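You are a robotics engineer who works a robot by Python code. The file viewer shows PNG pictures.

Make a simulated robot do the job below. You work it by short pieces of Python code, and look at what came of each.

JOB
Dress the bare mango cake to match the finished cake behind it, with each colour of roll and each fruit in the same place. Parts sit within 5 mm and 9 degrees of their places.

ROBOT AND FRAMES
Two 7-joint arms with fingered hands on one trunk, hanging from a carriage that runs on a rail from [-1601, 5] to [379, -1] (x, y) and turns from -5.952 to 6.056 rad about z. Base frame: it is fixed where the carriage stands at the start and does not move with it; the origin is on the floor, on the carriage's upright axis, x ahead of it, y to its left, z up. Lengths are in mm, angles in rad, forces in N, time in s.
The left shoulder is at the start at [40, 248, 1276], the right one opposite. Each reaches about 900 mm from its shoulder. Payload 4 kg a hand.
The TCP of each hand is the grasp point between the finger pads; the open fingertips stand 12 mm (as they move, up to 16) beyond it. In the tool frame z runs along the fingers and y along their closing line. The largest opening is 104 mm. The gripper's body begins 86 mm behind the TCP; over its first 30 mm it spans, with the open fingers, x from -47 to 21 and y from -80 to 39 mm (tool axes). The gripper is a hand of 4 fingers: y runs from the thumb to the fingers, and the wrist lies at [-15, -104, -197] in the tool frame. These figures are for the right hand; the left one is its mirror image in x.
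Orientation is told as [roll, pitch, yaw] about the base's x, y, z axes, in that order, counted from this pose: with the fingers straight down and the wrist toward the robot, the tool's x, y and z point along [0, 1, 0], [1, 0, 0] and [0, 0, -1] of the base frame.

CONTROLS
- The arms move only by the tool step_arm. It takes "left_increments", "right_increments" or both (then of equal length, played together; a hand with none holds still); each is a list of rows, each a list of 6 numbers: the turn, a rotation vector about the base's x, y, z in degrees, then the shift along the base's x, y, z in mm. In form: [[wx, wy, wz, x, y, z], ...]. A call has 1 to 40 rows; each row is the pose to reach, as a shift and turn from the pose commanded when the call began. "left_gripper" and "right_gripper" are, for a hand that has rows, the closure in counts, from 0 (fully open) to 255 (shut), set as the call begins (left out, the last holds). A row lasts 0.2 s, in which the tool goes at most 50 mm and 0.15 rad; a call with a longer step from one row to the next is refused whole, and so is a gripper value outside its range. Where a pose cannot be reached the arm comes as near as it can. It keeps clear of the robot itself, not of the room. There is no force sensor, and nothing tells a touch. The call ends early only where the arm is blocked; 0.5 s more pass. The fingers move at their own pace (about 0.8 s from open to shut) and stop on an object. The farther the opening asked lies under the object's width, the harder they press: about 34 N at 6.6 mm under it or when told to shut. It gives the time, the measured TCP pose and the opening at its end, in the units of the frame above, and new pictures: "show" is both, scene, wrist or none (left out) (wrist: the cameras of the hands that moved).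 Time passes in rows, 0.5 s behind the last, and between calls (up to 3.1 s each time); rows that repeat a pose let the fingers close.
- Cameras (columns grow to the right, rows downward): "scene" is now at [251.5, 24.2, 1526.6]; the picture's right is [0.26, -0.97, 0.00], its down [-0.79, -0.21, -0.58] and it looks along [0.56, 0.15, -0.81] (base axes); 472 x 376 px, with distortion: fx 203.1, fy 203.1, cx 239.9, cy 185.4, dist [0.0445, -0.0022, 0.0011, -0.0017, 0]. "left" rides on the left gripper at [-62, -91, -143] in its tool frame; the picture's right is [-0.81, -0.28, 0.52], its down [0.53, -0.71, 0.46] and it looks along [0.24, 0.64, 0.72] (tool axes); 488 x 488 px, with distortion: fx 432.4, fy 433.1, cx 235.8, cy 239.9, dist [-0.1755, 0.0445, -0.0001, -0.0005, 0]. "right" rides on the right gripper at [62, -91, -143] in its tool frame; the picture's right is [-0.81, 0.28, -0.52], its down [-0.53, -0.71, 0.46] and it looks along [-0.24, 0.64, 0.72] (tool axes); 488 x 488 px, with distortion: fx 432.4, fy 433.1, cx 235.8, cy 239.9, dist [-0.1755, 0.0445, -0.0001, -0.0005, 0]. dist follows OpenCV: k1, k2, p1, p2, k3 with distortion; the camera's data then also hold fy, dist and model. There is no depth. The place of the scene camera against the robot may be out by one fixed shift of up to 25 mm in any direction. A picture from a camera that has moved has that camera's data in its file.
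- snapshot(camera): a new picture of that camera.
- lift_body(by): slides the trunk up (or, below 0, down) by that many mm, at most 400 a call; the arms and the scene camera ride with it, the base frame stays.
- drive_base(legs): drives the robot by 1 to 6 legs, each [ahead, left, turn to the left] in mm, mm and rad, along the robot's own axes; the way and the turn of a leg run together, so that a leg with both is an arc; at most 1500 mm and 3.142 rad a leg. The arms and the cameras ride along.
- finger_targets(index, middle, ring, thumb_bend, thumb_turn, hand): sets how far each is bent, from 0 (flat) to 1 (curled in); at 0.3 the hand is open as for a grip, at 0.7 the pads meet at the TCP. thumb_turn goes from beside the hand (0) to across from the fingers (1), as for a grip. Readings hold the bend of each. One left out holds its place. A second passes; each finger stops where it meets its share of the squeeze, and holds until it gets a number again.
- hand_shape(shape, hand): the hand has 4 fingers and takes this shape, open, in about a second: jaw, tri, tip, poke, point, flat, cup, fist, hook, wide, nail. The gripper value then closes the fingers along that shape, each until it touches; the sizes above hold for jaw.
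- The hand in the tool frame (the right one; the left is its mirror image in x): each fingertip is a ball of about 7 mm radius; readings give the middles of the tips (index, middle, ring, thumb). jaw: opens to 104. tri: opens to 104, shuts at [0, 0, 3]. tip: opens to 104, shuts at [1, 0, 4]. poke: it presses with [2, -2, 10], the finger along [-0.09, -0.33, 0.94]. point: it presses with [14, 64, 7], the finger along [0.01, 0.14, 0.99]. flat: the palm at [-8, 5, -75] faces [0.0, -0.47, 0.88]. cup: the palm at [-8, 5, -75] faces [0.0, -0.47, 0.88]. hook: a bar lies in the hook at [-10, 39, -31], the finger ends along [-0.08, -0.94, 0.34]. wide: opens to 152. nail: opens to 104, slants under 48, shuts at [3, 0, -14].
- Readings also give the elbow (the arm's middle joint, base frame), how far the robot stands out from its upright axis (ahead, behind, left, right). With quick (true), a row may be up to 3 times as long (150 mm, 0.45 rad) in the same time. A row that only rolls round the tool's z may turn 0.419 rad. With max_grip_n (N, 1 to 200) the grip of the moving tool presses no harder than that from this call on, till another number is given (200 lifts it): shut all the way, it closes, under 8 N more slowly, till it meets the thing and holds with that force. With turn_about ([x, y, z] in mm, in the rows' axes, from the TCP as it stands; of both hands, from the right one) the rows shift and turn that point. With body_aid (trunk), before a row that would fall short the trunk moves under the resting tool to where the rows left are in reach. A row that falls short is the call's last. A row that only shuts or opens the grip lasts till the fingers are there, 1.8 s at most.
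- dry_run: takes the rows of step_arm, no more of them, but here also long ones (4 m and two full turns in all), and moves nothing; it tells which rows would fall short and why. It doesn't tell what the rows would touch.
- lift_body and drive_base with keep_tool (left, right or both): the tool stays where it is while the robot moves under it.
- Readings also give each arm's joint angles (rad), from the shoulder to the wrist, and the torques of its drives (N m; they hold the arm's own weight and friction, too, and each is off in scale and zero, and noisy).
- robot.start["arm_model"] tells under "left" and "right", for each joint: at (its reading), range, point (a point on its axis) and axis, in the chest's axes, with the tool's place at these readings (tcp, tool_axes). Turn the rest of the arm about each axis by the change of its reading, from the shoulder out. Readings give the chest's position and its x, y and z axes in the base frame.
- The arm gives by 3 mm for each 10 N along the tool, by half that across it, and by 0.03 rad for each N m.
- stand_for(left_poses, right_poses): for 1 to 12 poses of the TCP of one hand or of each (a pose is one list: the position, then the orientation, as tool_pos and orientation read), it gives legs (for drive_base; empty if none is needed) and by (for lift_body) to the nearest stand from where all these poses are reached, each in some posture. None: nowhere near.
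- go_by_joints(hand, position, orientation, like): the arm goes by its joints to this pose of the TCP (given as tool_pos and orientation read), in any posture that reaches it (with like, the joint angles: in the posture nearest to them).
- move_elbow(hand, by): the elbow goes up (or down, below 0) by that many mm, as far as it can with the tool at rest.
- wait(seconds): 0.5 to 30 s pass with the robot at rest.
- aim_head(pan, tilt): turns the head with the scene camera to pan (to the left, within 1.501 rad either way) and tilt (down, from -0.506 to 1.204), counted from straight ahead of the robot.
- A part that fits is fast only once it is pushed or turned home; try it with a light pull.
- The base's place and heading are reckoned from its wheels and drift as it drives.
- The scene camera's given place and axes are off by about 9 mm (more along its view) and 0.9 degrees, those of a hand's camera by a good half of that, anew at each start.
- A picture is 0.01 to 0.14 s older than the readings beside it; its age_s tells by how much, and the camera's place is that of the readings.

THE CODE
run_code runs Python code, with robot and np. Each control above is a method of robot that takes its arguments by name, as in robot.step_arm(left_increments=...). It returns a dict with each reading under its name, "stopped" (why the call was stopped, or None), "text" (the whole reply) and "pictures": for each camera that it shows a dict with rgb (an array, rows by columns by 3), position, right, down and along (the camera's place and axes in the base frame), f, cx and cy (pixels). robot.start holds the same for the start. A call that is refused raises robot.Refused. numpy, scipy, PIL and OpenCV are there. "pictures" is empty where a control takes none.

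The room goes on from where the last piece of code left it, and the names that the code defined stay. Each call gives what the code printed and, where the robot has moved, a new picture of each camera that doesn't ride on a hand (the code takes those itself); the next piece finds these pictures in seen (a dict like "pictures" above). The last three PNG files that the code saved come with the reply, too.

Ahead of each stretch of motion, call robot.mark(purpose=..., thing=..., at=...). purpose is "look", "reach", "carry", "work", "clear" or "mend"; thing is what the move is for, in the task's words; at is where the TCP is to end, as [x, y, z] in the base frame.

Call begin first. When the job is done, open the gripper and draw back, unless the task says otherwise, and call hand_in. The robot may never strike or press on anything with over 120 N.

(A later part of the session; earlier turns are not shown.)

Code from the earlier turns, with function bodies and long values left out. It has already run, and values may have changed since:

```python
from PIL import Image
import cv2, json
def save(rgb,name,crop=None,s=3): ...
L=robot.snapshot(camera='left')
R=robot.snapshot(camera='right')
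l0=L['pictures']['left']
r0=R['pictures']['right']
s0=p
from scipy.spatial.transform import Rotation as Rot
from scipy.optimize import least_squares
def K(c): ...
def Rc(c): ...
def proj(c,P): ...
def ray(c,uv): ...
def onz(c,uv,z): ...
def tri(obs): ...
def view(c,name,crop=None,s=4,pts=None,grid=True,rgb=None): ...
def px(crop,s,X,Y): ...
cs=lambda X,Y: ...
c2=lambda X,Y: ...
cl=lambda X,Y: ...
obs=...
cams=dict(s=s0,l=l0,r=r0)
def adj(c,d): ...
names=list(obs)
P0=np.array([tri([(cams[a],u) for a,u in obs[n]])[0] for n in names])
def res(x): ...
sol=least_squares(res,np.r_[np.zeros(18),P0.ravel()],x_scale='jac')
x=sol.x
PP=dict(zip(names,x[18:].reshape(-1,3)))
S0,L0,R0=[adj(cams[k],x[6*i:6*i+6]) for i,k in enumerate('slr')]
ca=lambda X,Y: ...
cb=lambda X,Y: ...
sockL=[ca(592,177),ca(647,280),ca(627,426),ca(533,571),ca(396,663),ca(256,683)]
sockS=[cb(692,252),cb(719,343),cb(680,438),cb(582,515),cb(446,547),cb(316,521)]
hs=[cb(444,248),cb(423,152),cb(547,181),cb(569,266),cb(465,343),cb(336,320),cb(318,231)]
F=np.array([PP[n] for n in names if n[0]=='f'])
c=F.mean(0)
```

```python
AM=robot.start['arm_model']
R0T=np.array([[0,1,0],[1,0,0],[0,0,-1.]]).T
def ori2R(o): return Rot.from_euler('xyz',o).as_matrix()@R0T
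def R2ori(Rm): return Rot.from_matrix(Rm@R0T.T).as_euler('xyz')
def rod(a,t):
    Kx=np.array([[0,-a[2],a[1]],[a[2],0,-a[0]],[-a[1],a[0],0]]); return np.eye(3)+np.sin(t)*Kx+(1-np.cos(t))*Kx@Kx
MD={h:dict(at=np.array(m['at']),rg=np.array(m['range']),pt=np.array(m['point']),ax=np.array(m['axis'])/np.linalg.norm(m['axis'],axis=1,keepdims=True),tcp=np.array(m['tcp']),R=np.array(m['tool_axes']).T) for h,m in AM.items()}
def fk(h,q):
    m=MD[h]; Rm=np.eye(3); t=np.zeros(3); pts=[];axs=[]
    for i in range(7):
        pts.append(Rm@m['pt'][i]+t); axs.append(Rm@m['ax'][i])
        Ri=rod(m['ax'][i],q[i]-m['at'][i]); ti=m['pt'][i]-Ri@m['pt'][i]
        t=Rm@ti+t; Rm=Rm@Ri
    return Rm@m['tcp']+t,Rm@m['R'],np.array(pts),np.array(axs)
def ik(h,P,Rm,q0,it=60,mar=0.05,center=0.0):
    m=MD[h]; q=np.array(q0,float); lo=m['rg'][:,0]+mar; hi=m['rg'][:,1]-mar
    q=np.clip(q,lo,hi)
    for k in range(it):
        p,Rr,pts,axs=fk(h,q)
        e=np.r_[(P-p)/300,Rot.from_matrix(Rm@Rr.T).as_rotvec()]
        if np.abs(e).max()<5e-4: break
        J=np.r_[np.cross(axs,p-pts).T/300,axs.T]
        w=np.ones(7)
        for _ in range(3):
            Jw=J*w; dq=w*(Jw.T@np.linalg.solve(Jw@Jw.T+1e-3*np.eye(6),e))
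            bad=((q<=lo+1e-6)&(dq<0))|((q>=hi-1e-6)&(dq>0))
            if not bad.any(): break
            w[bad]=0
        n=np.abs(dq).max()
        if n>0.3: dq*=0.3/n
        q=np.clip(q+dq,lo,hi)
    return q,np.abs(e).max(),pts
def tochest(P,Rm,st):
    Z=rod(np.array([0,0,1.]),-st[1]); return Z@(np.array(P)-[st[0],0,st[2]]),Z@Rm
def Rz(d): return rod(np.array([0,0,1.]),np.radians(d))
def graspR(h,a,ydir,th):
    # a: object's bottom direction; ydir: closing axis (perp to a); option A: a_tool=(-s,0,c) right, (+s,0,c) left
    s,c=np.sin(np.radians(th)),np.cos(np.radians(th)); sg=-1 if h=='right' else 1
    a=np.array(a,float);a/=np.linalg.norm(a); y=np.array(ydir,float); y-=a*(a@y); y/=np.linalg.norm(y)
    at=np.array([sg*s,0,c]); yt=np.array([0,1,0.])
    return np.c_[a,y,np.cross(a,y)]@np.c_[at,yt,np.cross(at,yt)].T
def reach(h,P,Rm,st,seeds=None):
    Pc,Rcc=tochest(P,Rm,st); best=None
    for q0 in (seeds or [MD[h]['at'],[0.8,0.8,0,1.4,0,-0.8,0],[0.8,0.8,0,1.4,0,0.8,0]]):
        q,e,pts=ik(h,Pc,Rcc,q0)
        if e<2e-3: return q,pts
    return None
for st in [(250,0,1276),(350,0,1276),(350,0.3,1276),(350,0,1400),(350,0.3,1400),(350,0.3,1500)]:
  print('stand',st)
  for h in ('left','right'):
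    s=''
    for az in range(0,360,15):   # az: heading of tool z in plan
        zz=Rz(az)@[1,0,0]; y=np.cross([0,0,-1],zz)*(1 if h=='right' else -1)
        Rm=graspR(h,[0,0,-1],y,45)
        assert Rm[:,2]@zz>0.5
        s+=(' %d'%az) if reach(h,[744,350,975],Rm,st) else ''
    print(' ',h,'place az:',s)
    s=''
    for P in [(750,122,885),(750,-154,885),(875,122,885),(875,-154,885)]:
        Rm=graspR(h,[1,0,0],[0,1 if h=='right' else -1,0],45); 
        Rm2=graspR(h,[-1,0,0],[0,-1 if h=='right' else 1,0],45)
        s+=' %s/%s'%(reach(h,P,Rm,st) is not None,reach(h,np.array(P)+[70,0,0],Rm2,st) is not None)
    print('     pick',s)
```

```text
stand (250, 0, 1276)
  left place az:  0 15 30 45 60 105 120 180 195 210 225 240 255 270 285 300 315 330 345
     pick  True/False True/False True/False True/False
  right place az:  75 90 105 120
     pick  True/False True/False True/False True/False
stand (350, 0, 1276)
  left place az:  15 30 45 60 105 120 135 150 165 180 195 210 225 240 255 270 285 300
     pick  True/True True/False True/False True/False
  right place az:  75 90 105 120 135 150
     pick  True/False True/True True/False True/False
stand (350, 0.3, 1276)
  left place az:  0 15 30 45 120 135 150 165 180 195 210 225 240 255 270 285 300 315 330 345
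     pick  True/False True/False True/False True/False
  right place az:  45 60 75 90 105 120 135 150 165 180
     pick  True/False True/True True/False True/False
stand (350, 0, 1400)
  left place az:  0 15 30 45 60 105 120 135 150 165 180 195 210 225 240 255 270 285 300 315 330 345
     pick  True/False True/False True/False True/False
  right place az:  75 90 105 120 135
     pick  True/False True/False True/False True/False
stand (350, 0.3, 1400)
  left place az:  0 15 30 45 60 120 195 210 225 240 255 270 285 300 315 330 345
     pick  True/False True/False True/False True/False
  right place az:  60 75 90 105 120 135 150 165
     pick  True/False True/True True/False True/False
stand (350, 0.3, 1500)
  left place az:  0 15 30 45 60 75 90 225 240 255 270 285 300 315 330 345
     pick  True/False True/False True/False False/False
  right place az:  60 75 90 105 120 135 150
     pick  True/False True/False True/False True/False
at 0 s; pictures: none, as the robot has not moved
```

```python
cr=lambda X,Y:px((40,180),4,X,Y)
def tipsol(c,uv,B,Lp):
    d=ray(c,uv)[0]; o=c['position']-B; b=o@d; disc=b*b-(o@o-Lp*Lp)
    out=[]
    for t in ([-b-np.sqrt(disc),-b+np.sqrt(disc)] if disc>0 else [-b]):
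        a=(o+t*d); n=np.linalg.norm(a); a/=n; out.append((np.degrees(np.arctan2(a[1],a[0])).round(),np.degrees(np.arcsin(a[2])).round(),(B+a*n).round(1),n.round(1)))
    return out
def diam(c,u1,u2,P): 
    d=ray(c,[u1,u2]); return np.arccos(d[0]@d[1])*np.linalg.norm(P-c['position'])
for n,c,uv in [('g1',L0,cl(162,347)),('g2',L0,cl(298,142)),('o1',L0,cl(478,541)),('r1',L0,cl(846,549)),('o2',R0,cr(229,244)),('r2',R0,cr(298,226))]:
    print(n,PP[n],[tipsol(c,uv,PP[n],Lp) for Lp in (35,)])
print(diam(L0,cl(112,416),cl(185,416),PP['g1']),diam(L0,cl(279,273),cl(352,273),PP['g2']),diam(L0,cl(439,663),cl(528,663),PP['o1']),diam(L0,cl(850,622),cl(948,622),PP['r1']),diam(R0,cr(90,143),cr(170,143),PP['o2']),diam(R0,cr(288,325),cr(362,325),PP['r2']))
print('roll',diam(L0,cl(503,412),cl(583,352),PP['ge1']),onz(L0,[cl(360,170)],892))
print('sock',diam(L0,ca(347,722),ca(445,603),np.array([681,331,908])))
print('table',onz(S0,[cs(70,572),cs(940,775)],866))
view(l0,'a.png',(285,75,350,160),12)
view(l0,'b.png',(345,160,470,210),9)
```

```text
g1 [820.68 204.9  873.16] [[(np.float64(-136.0), np.float64(57.0), array([807. , 191.9, 902.6]), np.float64(35.0)), (np.float64(-25.0), np.float64(-15.0), array([851.4, 190.7, 864.1]), np.float64(35.0))]]
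g2 [821.55 146.63 881.31] [[(np.float64(-45.0), np.float64(54.0), array([836.1, 132.2, 909.7]), np.float64(35.0)), (np.float64(-36.0), np.float64(40.0), array([843.2, 131.1, 904. ]), np.float64(35.0))]]
o1 [676.64 172.41 886.02] [[(np.float64(-77.0), np.float64(70.0), array([679.4, 160.8, 918.9]), np.float64(35.0)), (np.float64(-26.0), np.float64(-1.0), array([708. , 156.8, 885.3]), np.float64(35.0))]]
r1 [626.23  97.96 887.08] [[(np.float64(102.0), np.float64(78.0), array([624.7, 105.3, 921.3]), np.float64(35.0)), (np.float64(-10.0), np.float64(-22.0), array([658.1,  92.3, 873.7]), np.float64(35.0))]]
o2 [649.96 -75.89 877.47] [[(np.float64(-102.0), np.float64(-5.0), array([ 642.6, -110. ,  874.4]), np.float64(35.0)), (np.float64(-99.0), np.float64(-11.0), array([ 644.7, -109.9,  870.9]), np.float64(35.0))]]
r2 [ 633.37 -140.86  879.38] [[(np.float64(84.0), np.float64(57.0), array([ 635.3, -122.1,  908.9]), np.float64(35.0)), (np.float64(33.0), np.float64(-16.0), array([ 661.4, -122.3,  869.5]), np.float64(35.0))]]
19.953254099617215 19.442860470420236 19.681513899040457 19.57827092877397 19.774687043365006 18.37818656530747
roll 23.382423298333453 [[833.49 121.43 892.  ]]
sock 29.6168230734296
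table [[ 581.4   438.7   866.  ]
 [ 592.31 -216.41  866.  ]]
at 0 s; pictures: a.png, b.png
```

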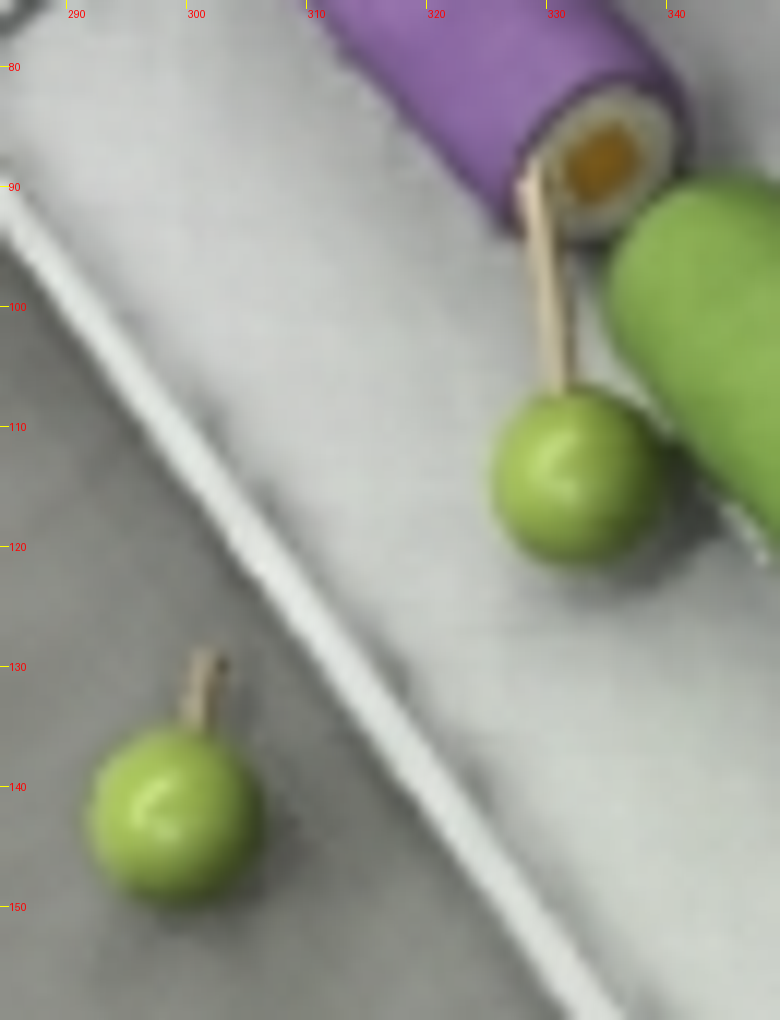

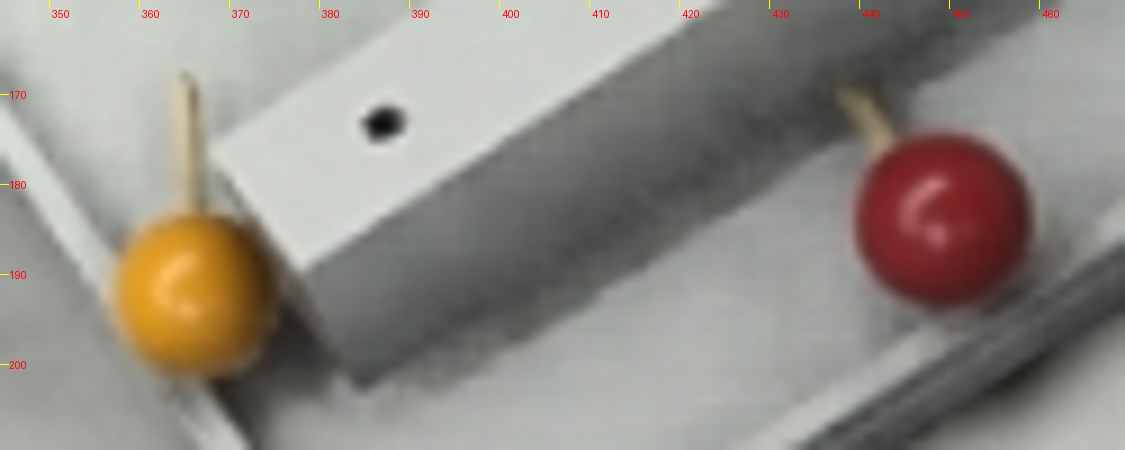

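```python
def gR(h,a,azz,th,opt):
    # a = bottom direction of the thing. For a lying thing, azz=None: tool z leans along a from above. For a standing thing azz = plan heading of tool z
    a=np.array(a,float);a/=np.linalg.norm(a)
    t=np.array([0,0,-1.]) if azz is None else Rz(azz)@[1,0,0]
    t=t-a*(a@t); t/=np.linalg.norm(t)
    s,c=np.sin(np.radians(th)),np.cos(np.radians(th))
    z=c*a+s*t
    sg=(-1 if h=='right' else 1)*(1 if opt=='A' else -1)
    xx=sg*(s*a-c*t)
    return np.c_[xx,np.cross(z,xx),z]
def hd(az,el): return np.array([np.cos(np.radians(az))*np.cos(np.radians(el)),np.sin(np.radians(az))*np.cos(np.radians(el)),np.sin(np.radians(el))])
def rng(ok,az): 
    return ' '.join(str(a) for a,o in zip(az,ok) if o)
import time
fr={'g1':([821,205,876],-25),'g2':([821,147,880],-36),'o1':([677,172,884],-26),'r1':([632,98,880],-10),'o2':([650,-76,880],-100),'r2':([633,-141,880],33),'H':([793,-292,876],-115)}
AZ=list(range(-180,180,20))
for st in [(300,0,1400),(370,0.35,1400),(370,0.7,1400),(370,0.5,1500)]:
  print('stand',st)
  for h in ('left','right'):
    for opt in 'AB':
        print(' ',h,opt,'place:',rng([reach(h,[744,350,975],gR(h,[0,0,-1],a,45,opt),st) is not None for a in AZ],AZ),
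          '| fruit:',' '.join(n for n,(P,az) in fr.items() if reach(h,P,gR(h,hd(az,-14),None,46,opt),st) is not None),
          '| rolls',''.join('01'[reach(h,P,gR(h,[1,0,0],None,45,opt),st) is not None] for P in [(750,122,885),(750,-154,885),(875,122,885),(875,-154,885)]))
```

```text
stand (300, 0, 1400)
  left A place: -180 -160 -140 -120 -100 -80 -60 -40 -20 0 20 40 60 100 120 140 160 | fruit: g1 g2 o1 r1 o2 r2 | rolls 1111
  left B place: -180 -160 -140 -120 -100 -80 -60 -40 -20 0 20 40 60 80 100 120 140 160 | fruit: g1 g2 o1 r1 o2 | rolls 1010
  right A place: 80 100 120 | fruit: g1 g2 o1 r1 o2 r2 H | rolls 1111
  right B place: 20 40 | fruit: o2 r2 | rolls 0101
stand (370, 0.35, 1400)
  left A place: -180 -160 -140 -120 -100 -80 -60 -40 -20 0 20 40 60 120 140 | fruit: g1 g2 o1 r1 o2 r2 | rolls 1111
  left B place: -180 -160 -140 -120 -100 -80 -60 -40 -20 0 20 40 60 80 100 120 140 160 | fruit: g1 g2 o1 r1 o2 | rolls 1010
  right A place: 60 80 100 120 140 160 | fruit: g1 g2 o1 r1 o2 r2 H | rolls 1111
  right B place: -20 0 20 40 60 80 100 | fruit: o2 r2 H | rolls 1111
stand (370, 0.7, 1400)
  left A place: -120 -100 -80 -60 -40 -20 0 20 40 60 | fruit: g1 g2 o1 r1 r2 | rolls 1110
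  left B place: -60 -40 -20 0 20 40 60 80 100 120 140 160 | fruit: g1 g2 o1 r1 o2 | rolls 1000
  right A place: -180 -160 40 60 80 100 120 140 160 | fruit: g1 g2 o1 r1 o2 r2 H | rolls 1111
  right B place: -60 -40 -20 0 20 40 60 80 100 120 140 | fruit: o2 r2 H | rolls 1111
stand (370, 0.5, 1500)
  left A place: -120 -100 -80 -60 -40 -20 0 20 40 60 80 | fruit: g1 o1 r1 r2 | rolls 1110
  left B place: -60 -40 -20 0 20 40 60 80 100 120 140 160 | fruit: g1 g2 o1 r1 o2 | rolls 1000
  right A place: 60 80 100 120 140 160 | fruit: g1 g2 o1 r1 o2 r2 H | rolls 1111
  right B place: -20 0 20 40 60 80 100 | fruit: r1 o2 r2 H | rolls 1111
at 0 s; pictures: none, as the robot has not moved
```

```python
view(s0,'a.png',None,2.5)
print('right wall floor',onz(S0,[(330,270),(329,370)],0))
print('table',onz(S0,[(410,255),(388,132),(400,200),(98,82),(3,152)],866))
print(onz(R0,[c2(645,830),c2(770,232),c2(400,0)],866))
```

```text
right wall floor [[ 758.59 -481.12    0.  ]
 [ 227.26 -478.99    0.  ]]
table [[ 585.62 -432.47  866.  ]
 [1199.73 -443.77  866.  ]
 [ 798.37 -437.63  866.  ]
 [1216.48 1206.03  866.  ]
 [ 597.87 1203.6   866.  ]]
[[ 598.07 -426.06  866.  ]
 [1331.74 -486.09  866.  ]
 [1223.49  -10.11  866.  ]]
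at 0 s; pictures: a.png
```

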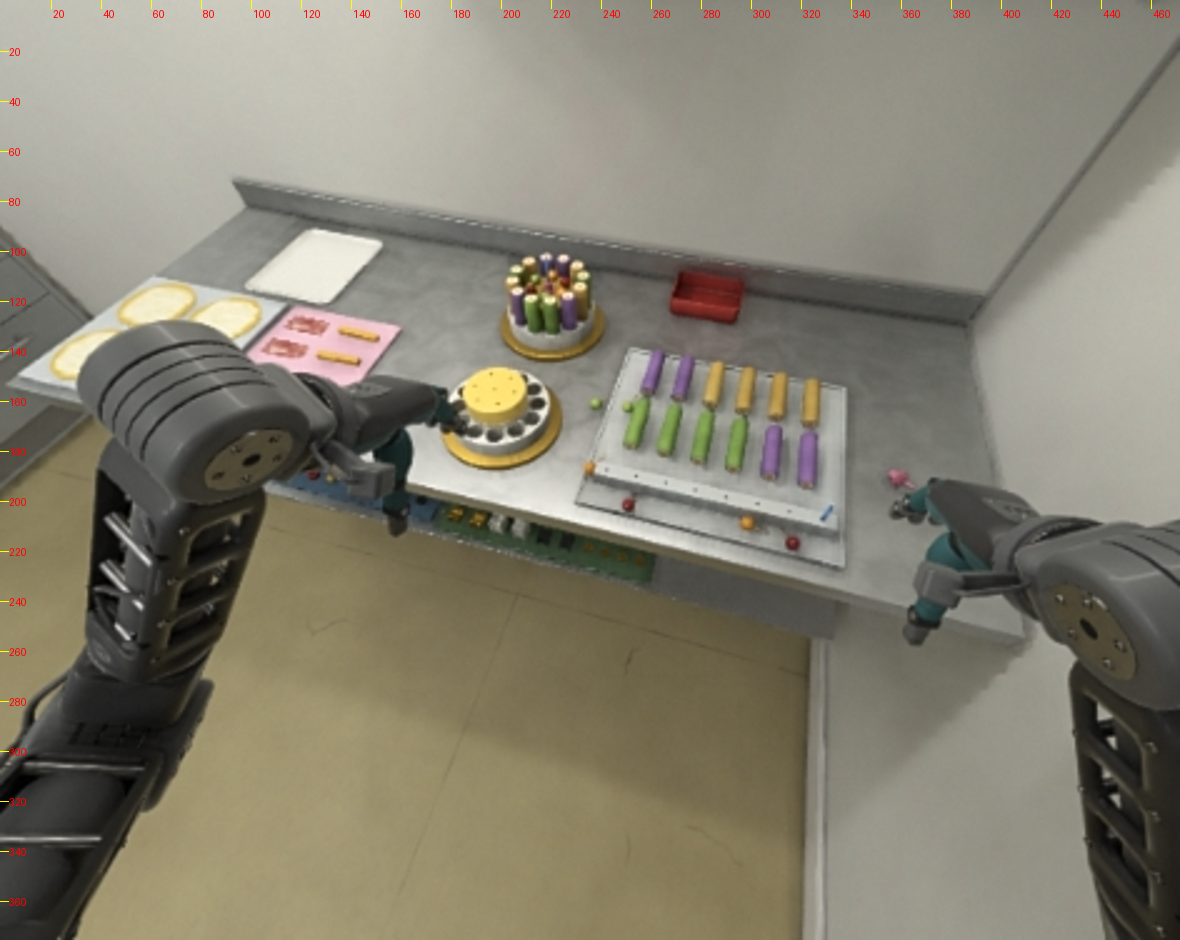

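```python
PICS={}
def toolpose(r,h): return np.array(r[h+'_tool_pos'],float),ori2R(r[h+'_orientation'])
def snap(h,name=None):
    r=robot.snapshot(camera=h); c=dict(r['pictures'][h]); c['hand']=h; c['rd']={k:v for k,v in r.items() if k not in('pictures','text')}
    if name: PICS[name]=c
    return c
print(L['text'])
for n,c,r in (('l0',l0,L),('r0',r0,R)):
    c['hand']='left' if n[0]=='l' else 'right'; c['rd']={k:v for k,v in robot.start.items() if k not in('pictures','text')}; PICS[n]=c
robot.mark(purpose='reach',thing='cake and tray of parts',at=[876,156,1115])
r=robot.drive_base(legs=[[368,0,0],[0,0,0.65]])
print(r['text']); last=r
a=snap('left','l1'); b=snap('right','r1')
view(a,'a.png',None,2); view(b,'b.png',None,2)
```

```text
taken
t: 4.0
left_tool_pos: [574.4, 490.6, 1138.2]
left_orientation: [-0.001, 0.0, 0.652]
left_width: 103.6
left_shape: jaw
left_bend: [0.3, 0.3, 0.3, 0.3, 0.97]
left_fingertips: [[-6.1, 56.7, 3.5], [10.7, 59.0, 4.0], [28.3, 59.0, -0.2], [0.2, -58.9, 1.9]]
left_joint angles: [0.52, 0.609, -0.11, 2.328, 0.654, -2.005, 0.531]
left_joint torques: [17.68, 7.39, 1.98, 3.77, -0.45, 0.78, 0.07]
left_elbow: [269.6, 463.1, 1059.7]
right_tool_pos: [873.4, 156.8, 1115.4]
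right_orientation: [0.001, 0.002, 0.652]
right_width: 103.7
right_shape: jaw
right_bend: [0.3, 0.3, 0.3, 0.3, 0.97]
right_fingertips: [[6.1, 58.0, 2.6], [-10.8, 59.2, 4.0], [-27.3, 59.2, -0.2], [-0.1, -59.2, 1.8]]
right_joint angles: [0.609, 0.4, -0.353, 2.215, 0.396, -2.002, 0.565]
right_joint torques: [12.68, 1.44, 4.53, 4.55, -0.21, 0.56, 0.05]
right_elbow: [779.3, -148.9, 1042.9]
trunk travel left (down, up): [-398.0, 365.0]
robot x, y, heading: [368.2, -1.1, 0.651]
stands out: [573.0, 94.0, 509.0, 437.0]
chest position: [368.6, -1.7, 1275.5]
chest axes: [[0.7943, 0.6075, -0.0001], [-0.6075, 0.7943, 0.0004], [0.0003, -0.0002, 1.0]]
head pan, tilt: [0.258, 0.949]
at 4 s; pictures: scene, a.png, b.png
```

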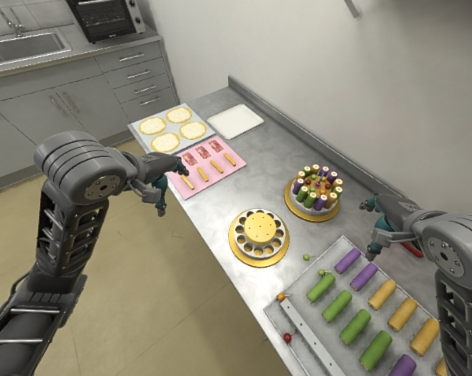

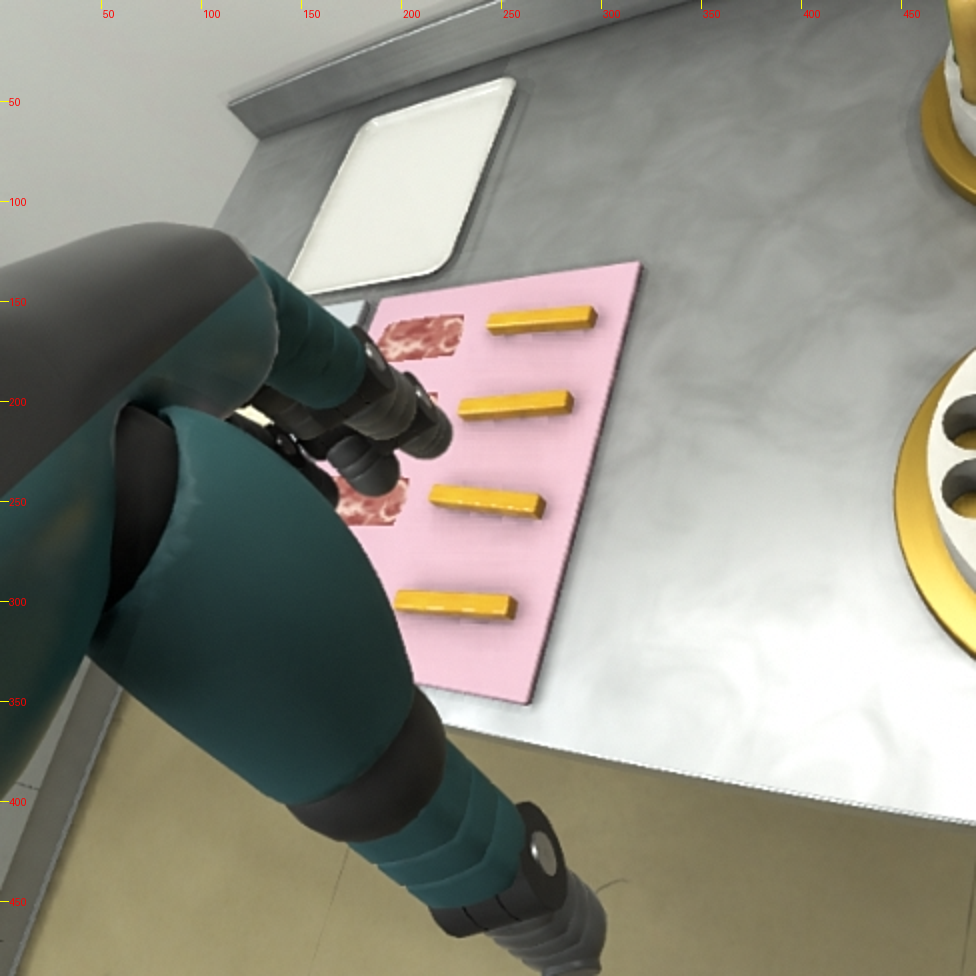

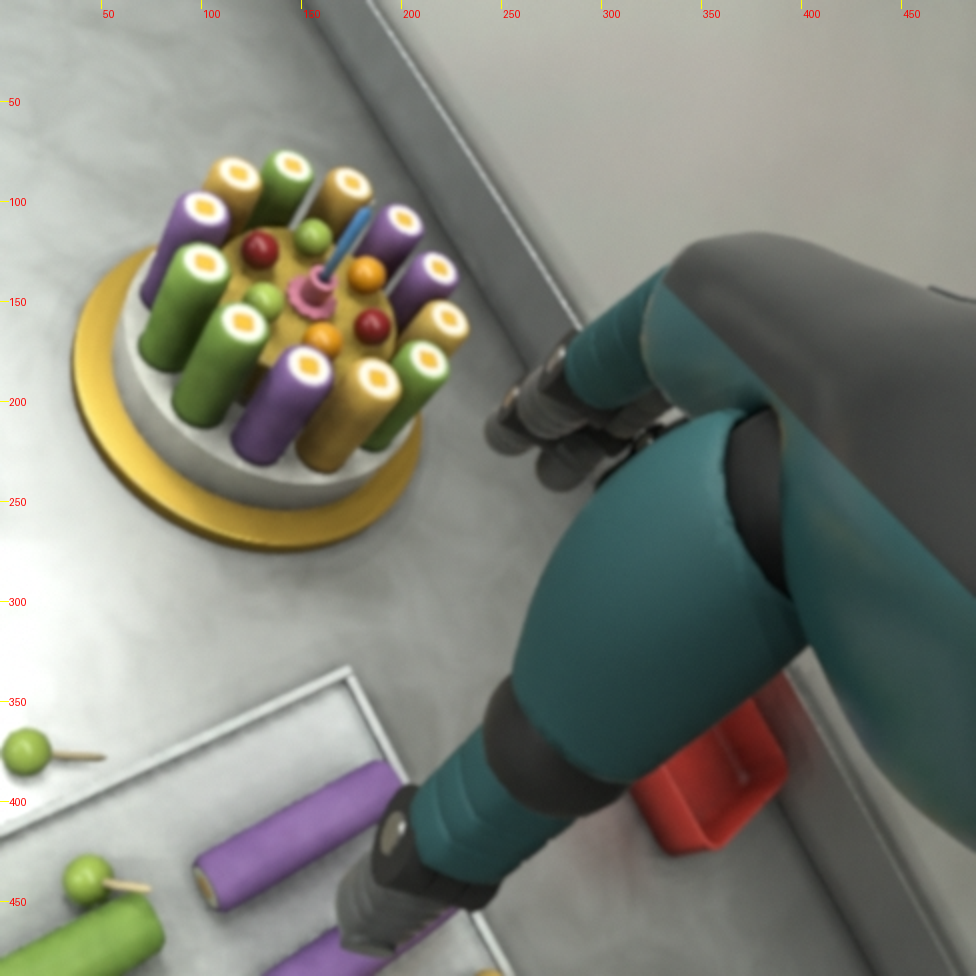

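```python
s1=dict(seen['scene']); r1=PICS['r1']
view(s1,'a.png',(220,155,350,275),8)
view(r1,'b.png',(30,65,245,285),5)
view(s1,'c.png',(255,230,400,376),7)
```

```text
at 4 s; pictures: a.png, b.png, c.png
```

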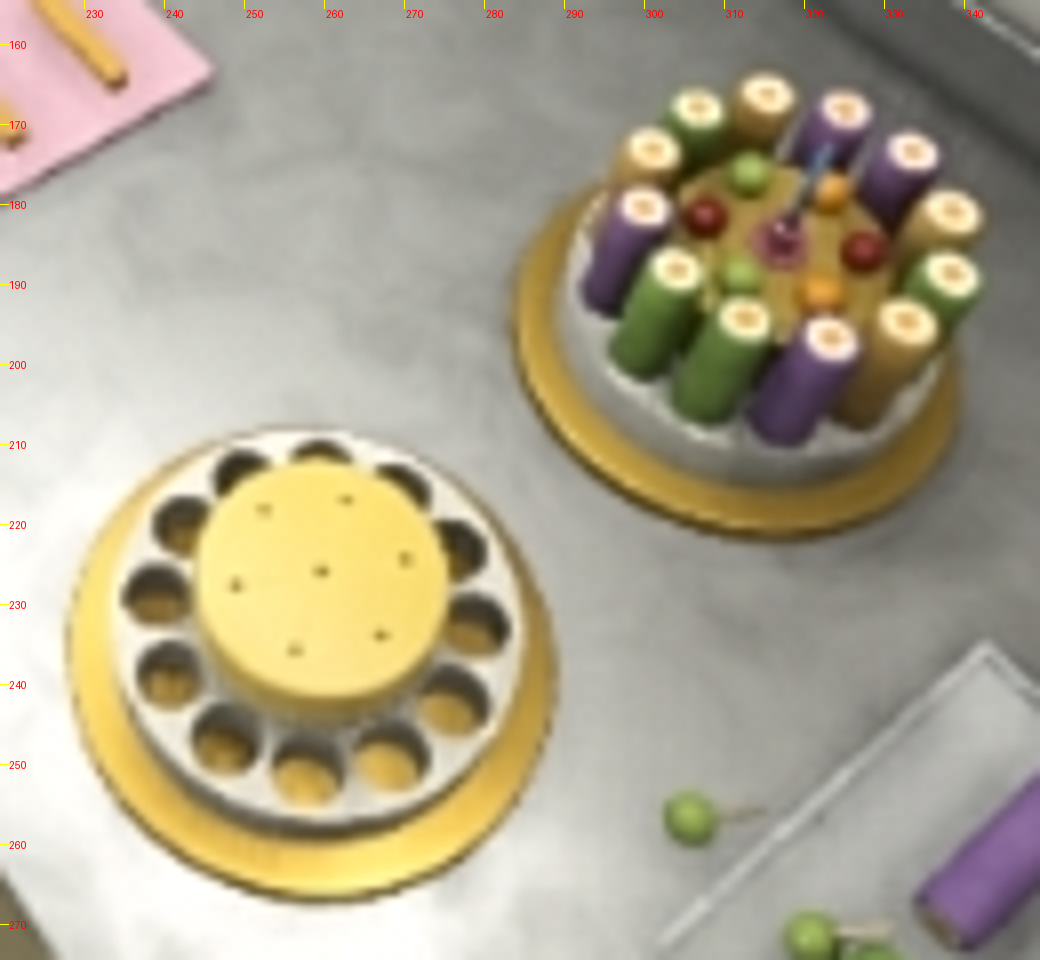

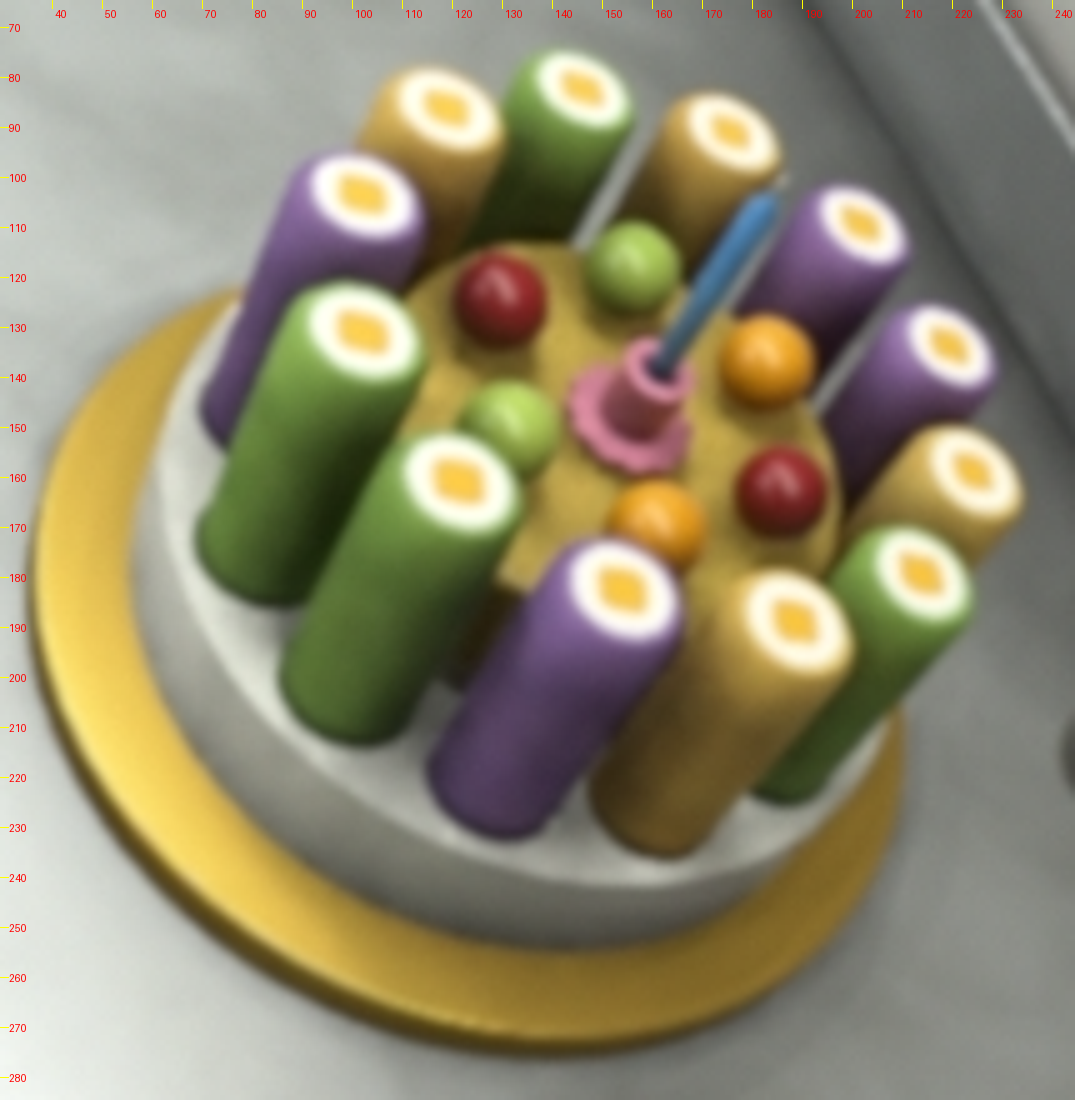

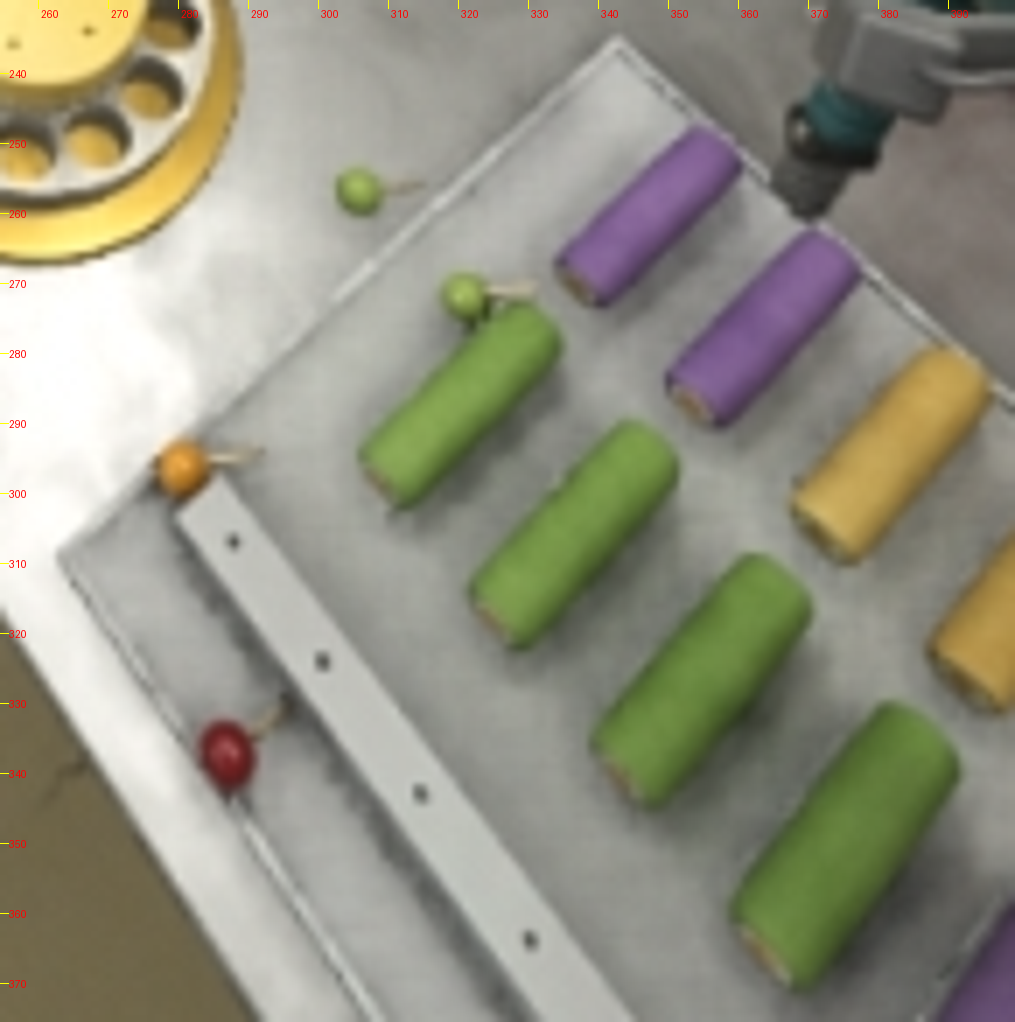

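```python
from scipy.sparse import lil_matrix
s0['hand']='scene'; s1['hand']='scene'; PICS['s0']=s0; PICS['s1']=s1
for n in('s0','l0','r0'): PICS[n]['stand']=0
OBS={}
def add(pt,pic,uv,sig=0.3): OBS.setdefault(pt,{})[pic]=(np.array(uv,float),sig)
for n,o in obs.items():
    for a,u in o:
        if n in('Fo1','Fr2'): continue
        add(n,a+'0',u,0.35)
A=lambda X,Y:px((220,155),8,X,Y); B=lambda X,Y:px((30,65),5,X,Y); C=lambda X,Y:px((255,230),7,X,Y)
for n,u,v in [('fg1',(677,270),(363,332)),('fg2',(745,319),(459,483)),('fp2',(832,339),(623,590)),('fy2',(906,321),(796,622)),('fg3',(953,275),(922,574)),('fy3',(953,213),(973,471)),('fp3',(912,153),(951,347)),('fp4',(846,110),(862,224)),('fy4',(767,95),(731,133)),('fg4',(699,107),(583,89)),('fy1',(652,149),(448,109)),('fp1',(645,207),(364,195)),('Fg1',(750,174),(634,267)),('Fr1',(863,250),(780,493)),('Fo1',(831,193),(768,361)),('Fr2',(706,217),(500,300)),('Fg2',(739,276),(511,428)),('Fo2',(822,294),(657,527))]:
    add(n,'s1',A(*u)); add(n,'r1',B(*v))
add('g1','s1',C(359,191)); add('g2','s1',C(465,295)); add('o1','s1',C(183,466)); add('r1','s1',C(228,755))
add('g1','r1',c2(26,752)); add('g2','r1',c2(88,880))
add('g1t','r1',c2(105,757),.6); add('g2t','r1',c2(151,888),.6); add('g1t','s1',C(425,184),.6); add('g2t','s1',C(538,289),.6); add('o1t','s1',C(264,453),.6); add('r1t','s1',C(289,703),.6)
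add('g1t','l0',cl(162,347),.5); add('g2t','l0',cl(298,142),.5); add('o1t','l0',cl(478,541),.5); add('r1t','l0',cl(846,549),.5)
for n,u in [('h1',(234,541)),('h2',(323,661)),('h3',(421,793)),('h4',(530,940)),('tc2',(619,38)),('tc1',(58,556))]: add(n,'s1',C(*u))
add('tc2','r1',c2(348,670),.6); add('pe1','r1',c2(206,888),.6)
# cake holes: c = centre, k0..k5 at 32+60k deg
for n,u,v in [('c',(321,571),hs[0]),('k0',(346,500),hs[1]),('k5',(405,559),hs[2]),('k4',(381,635),hs[3]),('k3',(295,650),hs[4]),('k2',(236,585),hs[5]),('k1',(264,510),hs[6])]:
    add(n,'s1',A(*u),.2); add(n,'s0',v,.25)
add('k4','l0',ca(404,213),.25)
# sockets s_j at 17+30j deg
for j,u in zip((9,8,7,6,5,4),[(454,700),(391,755),(308,768),(225,738),(169,675),(157,595)]): pass
for j,u in zip((9,8,7,6,5,4),sockL): add('s%d'%j,'l0',u,.35)
for j,u in zip((10,9,8,7,6,5),sockS): add('s%d'%j,'s0',u,.35)
for j,u in zip((9,8,7,6,5,4,3),[(475,625),(454,700),(391,755),(308,768),(225,738),(169,675),(157,595)]): pass
CAL={'left':np.zeros(6),'right':np.zeros(6),'scene':np.zeros(9),'stand':np.zeros(3)}; PN={}
def cal(c,cl_=None,pn=None):
    cl_=cl_ or CAL; d=cl_[c['hand']]; M=Rc(c).T
    pos=np.array(c['position'])+M@d[:3]; M=M@Rot.from_rotvec(d[3:6]).as_matrix()
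    if c['hand']=='scene':
        pos=pos+(Rz(0 if c.get('stand',1)==0 else np.degrees(0.652))@d[6:9])
    if pn is not None:
        pos=pos+pn[:3]; M=Rot.from_rotvec(pn[3:]).as_matrix()@M
    if c.get('stand',1)==0:
        s=cl_['stand']; Z=rod(np.array([0,0,1.]),s[2]); pos=Z@pos+[s[0],s[1],0]; M=Z@M
    o=dict(c); o['position']=pos; o['right'],o['down'],o['along']=M.T; return o
def fproj(c,P):
    X=(np.atleast_2d(P)-c['position'])@np.array([c['right'],c['down'],c['along']]).T
    x=X[:,0]/X[:,2];y=X[:,1]/X[:,2];r2=x*x+y*y;k1,k2,p1,p2,k3=c['dist']; f=1+k1*r2+k2*r2*r2
    return np.c_[c['f']*(x*f+2*p1*x*y+p2*(r2+2*x*x))+c['cx'],c['fy']*(y*f+p1*(r2+2*y*y)+2*p2*x*y)+c['cy']]
def C_(n): return cal(PICS[n],None,PN.get(n))
def cakept(n,ck):
    cx,cy,yaw,zt,rh,zs,rs=ck
    if n=='c': return np.array([cx,cy,zt])
    j=int(n[1:])
    if n[0]=='k': t=yaw+np.radians(60*j); return np.array([cx+rh*np.cos(t),cy+rh*np.sin(t),zt])
    t=yaw+np.radians(30*j-15); return np.array([cx+rs*np.cos(t),cy+rs*np.sin(t),zs])
import re
iscake=lambda n: re.fullmatch(r'c|k\d|s\d+',n) is not None
CK=np.array([744,350,np.radians(32),944,33,908,65.]); PT={}
def BA(verbose=True,skip=()):
    global CK
    ns=[n for n in OBS if not iscake(n) and len([p for p in OBS[n] if p not in skip])>1]; cn=[n for n in OBS if iscake(n)]
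    pics=sorted({p for n in ns+cn for p in OBS[n] if p not in skip})
    for n in ns:
        if n not in PT: PT[n]=tri([(C_(p),u) for p,(u,s) in OBS[n].items()])[0]
    by={p:[(n,)+OBS[n][p] for n in ns+cn if p in OBS[n]] for p in pics}
    U={p:(np.array([o[1] for o in by[p]]),np.array([o[2] for o in by[p]])) for p in pics}
    groups=[[n for n in g if n in ns] for g in (['h%d'%i for i in range(1,8)]+['cb'],['ge%d'%i for i in range(1,7)]+['pe%d'%i for i in range(1,7)],['tc1','tc2','tc3','tc4'],[n for n in ns if n[0]=='f'],[n for n in ns if n[0]=='F'])]
    def unpack(x):
        cl_={'left':x[:6],'right':x[6:12],'scene':x[12:21],'stand':x[21:24]}; ck=x[24:31]
        pn=dict(zip(pics,x[31:31+6*len(pics)].reshape(-1,6))); P=dict(zip(ns,x[31+6*len(pics):].reshape(-1,3)))
        for n in cn: P[n]=cakept(n,ck)
        return cl_,ck,pn,P
    pri=np.r_[[3.5]*3,[.006]*3,[3.5]*3,[.006]*3,[6]*3,[.011]*3,[12]*3,8,8,.02]
    def res(x):
        cl_,ck,pn,P=unpack(x); r=[]
        for p in pics:
            c=cal(PICS[p],cl_,pn[p]); r.append(((fproj(c,np.array([P[o[0]] for o in by[p]]))-U[p][0])/U[p][1][:,None]).ravel())
        r.append(x[:24]/pri)
        for p in pics: r.append(pn[p]/np.r_[[.5]*3,[.0012]*3])
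        for g in groups:
            if g: z=np.array([P[n][2] for n in g]); r.append((z-z.mean())/0.4)
        return np.concatenate(r)
    x0=np.r_[CAL['left'],CAL['right'],CAL['scene'],CAL['stand'],CK,np.concatenate([PN.get(p,np.zeros(6)) for p in pics]),np.concatenate([PT[n] for n in ns])]
    s=least_squares(res,x0,x_scale='jac',loss='soft_l1',f_scale=2,max_nfev=25)
    cl_,ck,pn,P=unpack(s.x); CAL.update(cl_); CK=ck; PN.update(pn); PT.update(P)
    sd=np.sqrt(np.diag(np.linalg.pinv(s.jac.T@s.jac)))
    if verbose:
        for k,i in (('left',0),('right',6)): print(k,CAL[k]*[1,1,1,57.3,57.3,57.3],'sd',sd[i:i+6]*[1,1,1,57.3,57.3,57.3])
        print('scene',CAL['scene'],'stand',CAL['stand']*[1,1,57.3]); print('cake',CK*[1,1,57.3,1,1,1,1],'sd',sd[24:31]*[1,1,57.3,1,1,1,1],'cost',s.cost,len(s.fun))
        for p in pics:
            e=fproj(C_(p),np.array([PT[o[0]] for o in by[p]]))-U[p][0]; m=np.hypot(*e.T)
            print(p,'n',len(m),'rms %.2f'%np.sqrt((m**2).mean()),'pn',PN[p]*[1,1,1,57.3,57.3,57.3],[(by[p][i][0],m[i].round(1)) for i in range(len(m)) if m[i]>3.5*U[p][1][i]])
t=time.time();BA();print(time.time()-t)
def azel(v): return np.degrees(np.arctan2(v[1],v[0])).round(1),np.degrees(np.arcsin(v[2]/np.linalg.norm(v))).round(1),np.linalg.norm(v).round(1)
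for n in('g1','g2','o1','r1'): print(n,PT[n],PT[n+'t'],azel(PT[n+'t']-PT[n]))
c=np.mean([PT[n] for n in PT if n[0]=='f'],0); print(c)
for n in PT:
    if n[0]=='F' or n in('fg1','fg2','fp3','fp4'): print(n,PT[n],azel((PT[n]-c)*[1,1,0]))
for n in ('o2','r2','h1','h7','cb','ct','ge1','ge6','pe1','pe4','tc1','tc2','tc3','tc4'): print(n,PT[n])
```

```text
left [ 0.86 -1.76  5.47  0.16 -0.    0.12] sd [2.92 2.81 3.2  0.2  0.19 0.22]
right [-0.1   1.14 -3.18 -0.08  0.03  0.63] sd [3.09 2.85 3.24 0.19 0.25 0.23]
scene [ -4.81   0.36 -10.75  -0.    -0.01  -0.    -2.46   3.4    3.58] stand [ 0.04 -0.07 -0.07]
cake [749.71 349.29  31.68 945.96  33.57 908.5   65.25] sd [3.38 3.27 0.35 5.53 0.51 5.96 0.92] cost 430.8256124648358 444
l0 n 41 rms 1.33 pn [ 0.83 -0.52 -0.1  -0.01 -0.08 -0.07] [('tc1', np.float64(1.9)), ('tc2', np.float64(3.1)), ('Fg1', np.float64(5.5)), ('Fr1', np.float64(5.0))]
r0 n 19 rms 0.16 pn [-0.13  0.77 -0.33  0.24 -0.03 -0.2 ] []
r1 n 24 rms 0.48 pn [ 0.13 -3.39  0.28 -0.3  -0.07 -0.1 ] []
s0 n 52 rms 0.61 pn [-0.17 -0.14 -0.02  0.03  0.05  0.03] [('o2', np.float64(2.0)), ('r2', np.float64(2.0)), ('tc1', np.float64(1.4)), ('ct', np.float64(1.8))]
s1 n 39 rms 1.04 pn [-0.04  0.52 -0.03  0.08  0.05  0.07] [('r1', np.float64(1.3)), ('tc1', np.float64(2.5)), ('Fg1', np.float64(1.1)), ('Fr1', np.float64(1.1)), ('Fo1', np.float64(2.1)), ('Fr2', np.float64(2.3)), ('Fg2', np.float64(2.5)), ('Fo2', np.float64(1.4)), ('r1t', np.float64(2.7))]
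10.587994813919067
g1 [823.46 202.54 873.76] [854.28 188.31 864.55] (np.float64(-24.8), np.float64(-15.2), np.float64(35.2))
g2 [823.48 144.83 882.01] [837.91 131.03 910.34] (np.float64(-43.7), np.float64(54.8), np.float64(34.7))
o1 [683.5  170.86 880.8 ] [716.24 154.54 878.63] (np.float64(-26.5), np.float64(-3.4), np.float64(36.6))
r1 [633.87  95.13 878.6 ] [669.18  88.05 861.01] (np.float64(-11.3), np.float64(-26.0), np.float64(40.1))
[1010.51  344.15  975.32]
fg1 [946.35 353.84 975.27] (np.float64(171.4), np.float64(-0.0), np.float64(64.9))
fg2 [950.09 320.26 975.3 ] (np.float64(-158.4), np.float64(-0.0), np.float64(65.0))
fp3 [1074.86  334.46  975.29] (np.float64(-8.6), np.float64(-0.0), np.float64(65.1))
fp4 [1070.93  368.37  975.25] (np.float64(21.8), np.float64(-0.0), np.float64(65.1))
Fg1 [1012.04  365.94  971.49] (np.float64(86.0), np.float64(-0.0), np.float64(21.8))
Fr1 [1017.08  310.26  970.94] (np.float64(-79.0), np.float64(-0.0), np.float64(34.5))
Fo1 [1018.69  330.73  983.97] (np.float64(-58.7), np.float64(0.0), np.float64(15.7))
Fr2 [973.36 355.   978.7 ] (np.float64(163.7), np.float64(0.0), np.float64(38.7))
Fg2 [959.77 325.06 982.36] (np.float64(-159.4), np.float64(0.0), np.float64(54.2))
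Fo2 [981.42 303.36 977.81] (np.float64(-125.5), np.float64(0.0), np.float64(50.1))
o2 [631.26 -79.21 905.92]
r2 [ 609.89 -138.69  916.29]
h1 [674.49 142.16 900.66]
h7 [ 670.57 -129.76  900.79]
cb [ 669.53 -175.2   900.69]
ct [ 646.17 -170.3   964.1 ]
ge1 [738.75 120.73 885.32]
ge6 [ 734.53 -155.14  885.36]
pe1 [863.17 119.69 885.38]
pe4 [860.58 -45.67 885.17]
tc1 [613.27 178.82 891.27]
tc2 [967.15 175.42 887.27]
tc3 [ 953.39 -211.99  888.6 ]
tc4 [ 609.19 -207.21  888.82]
at 4 s; pictures: none, as the robot has not moved
```

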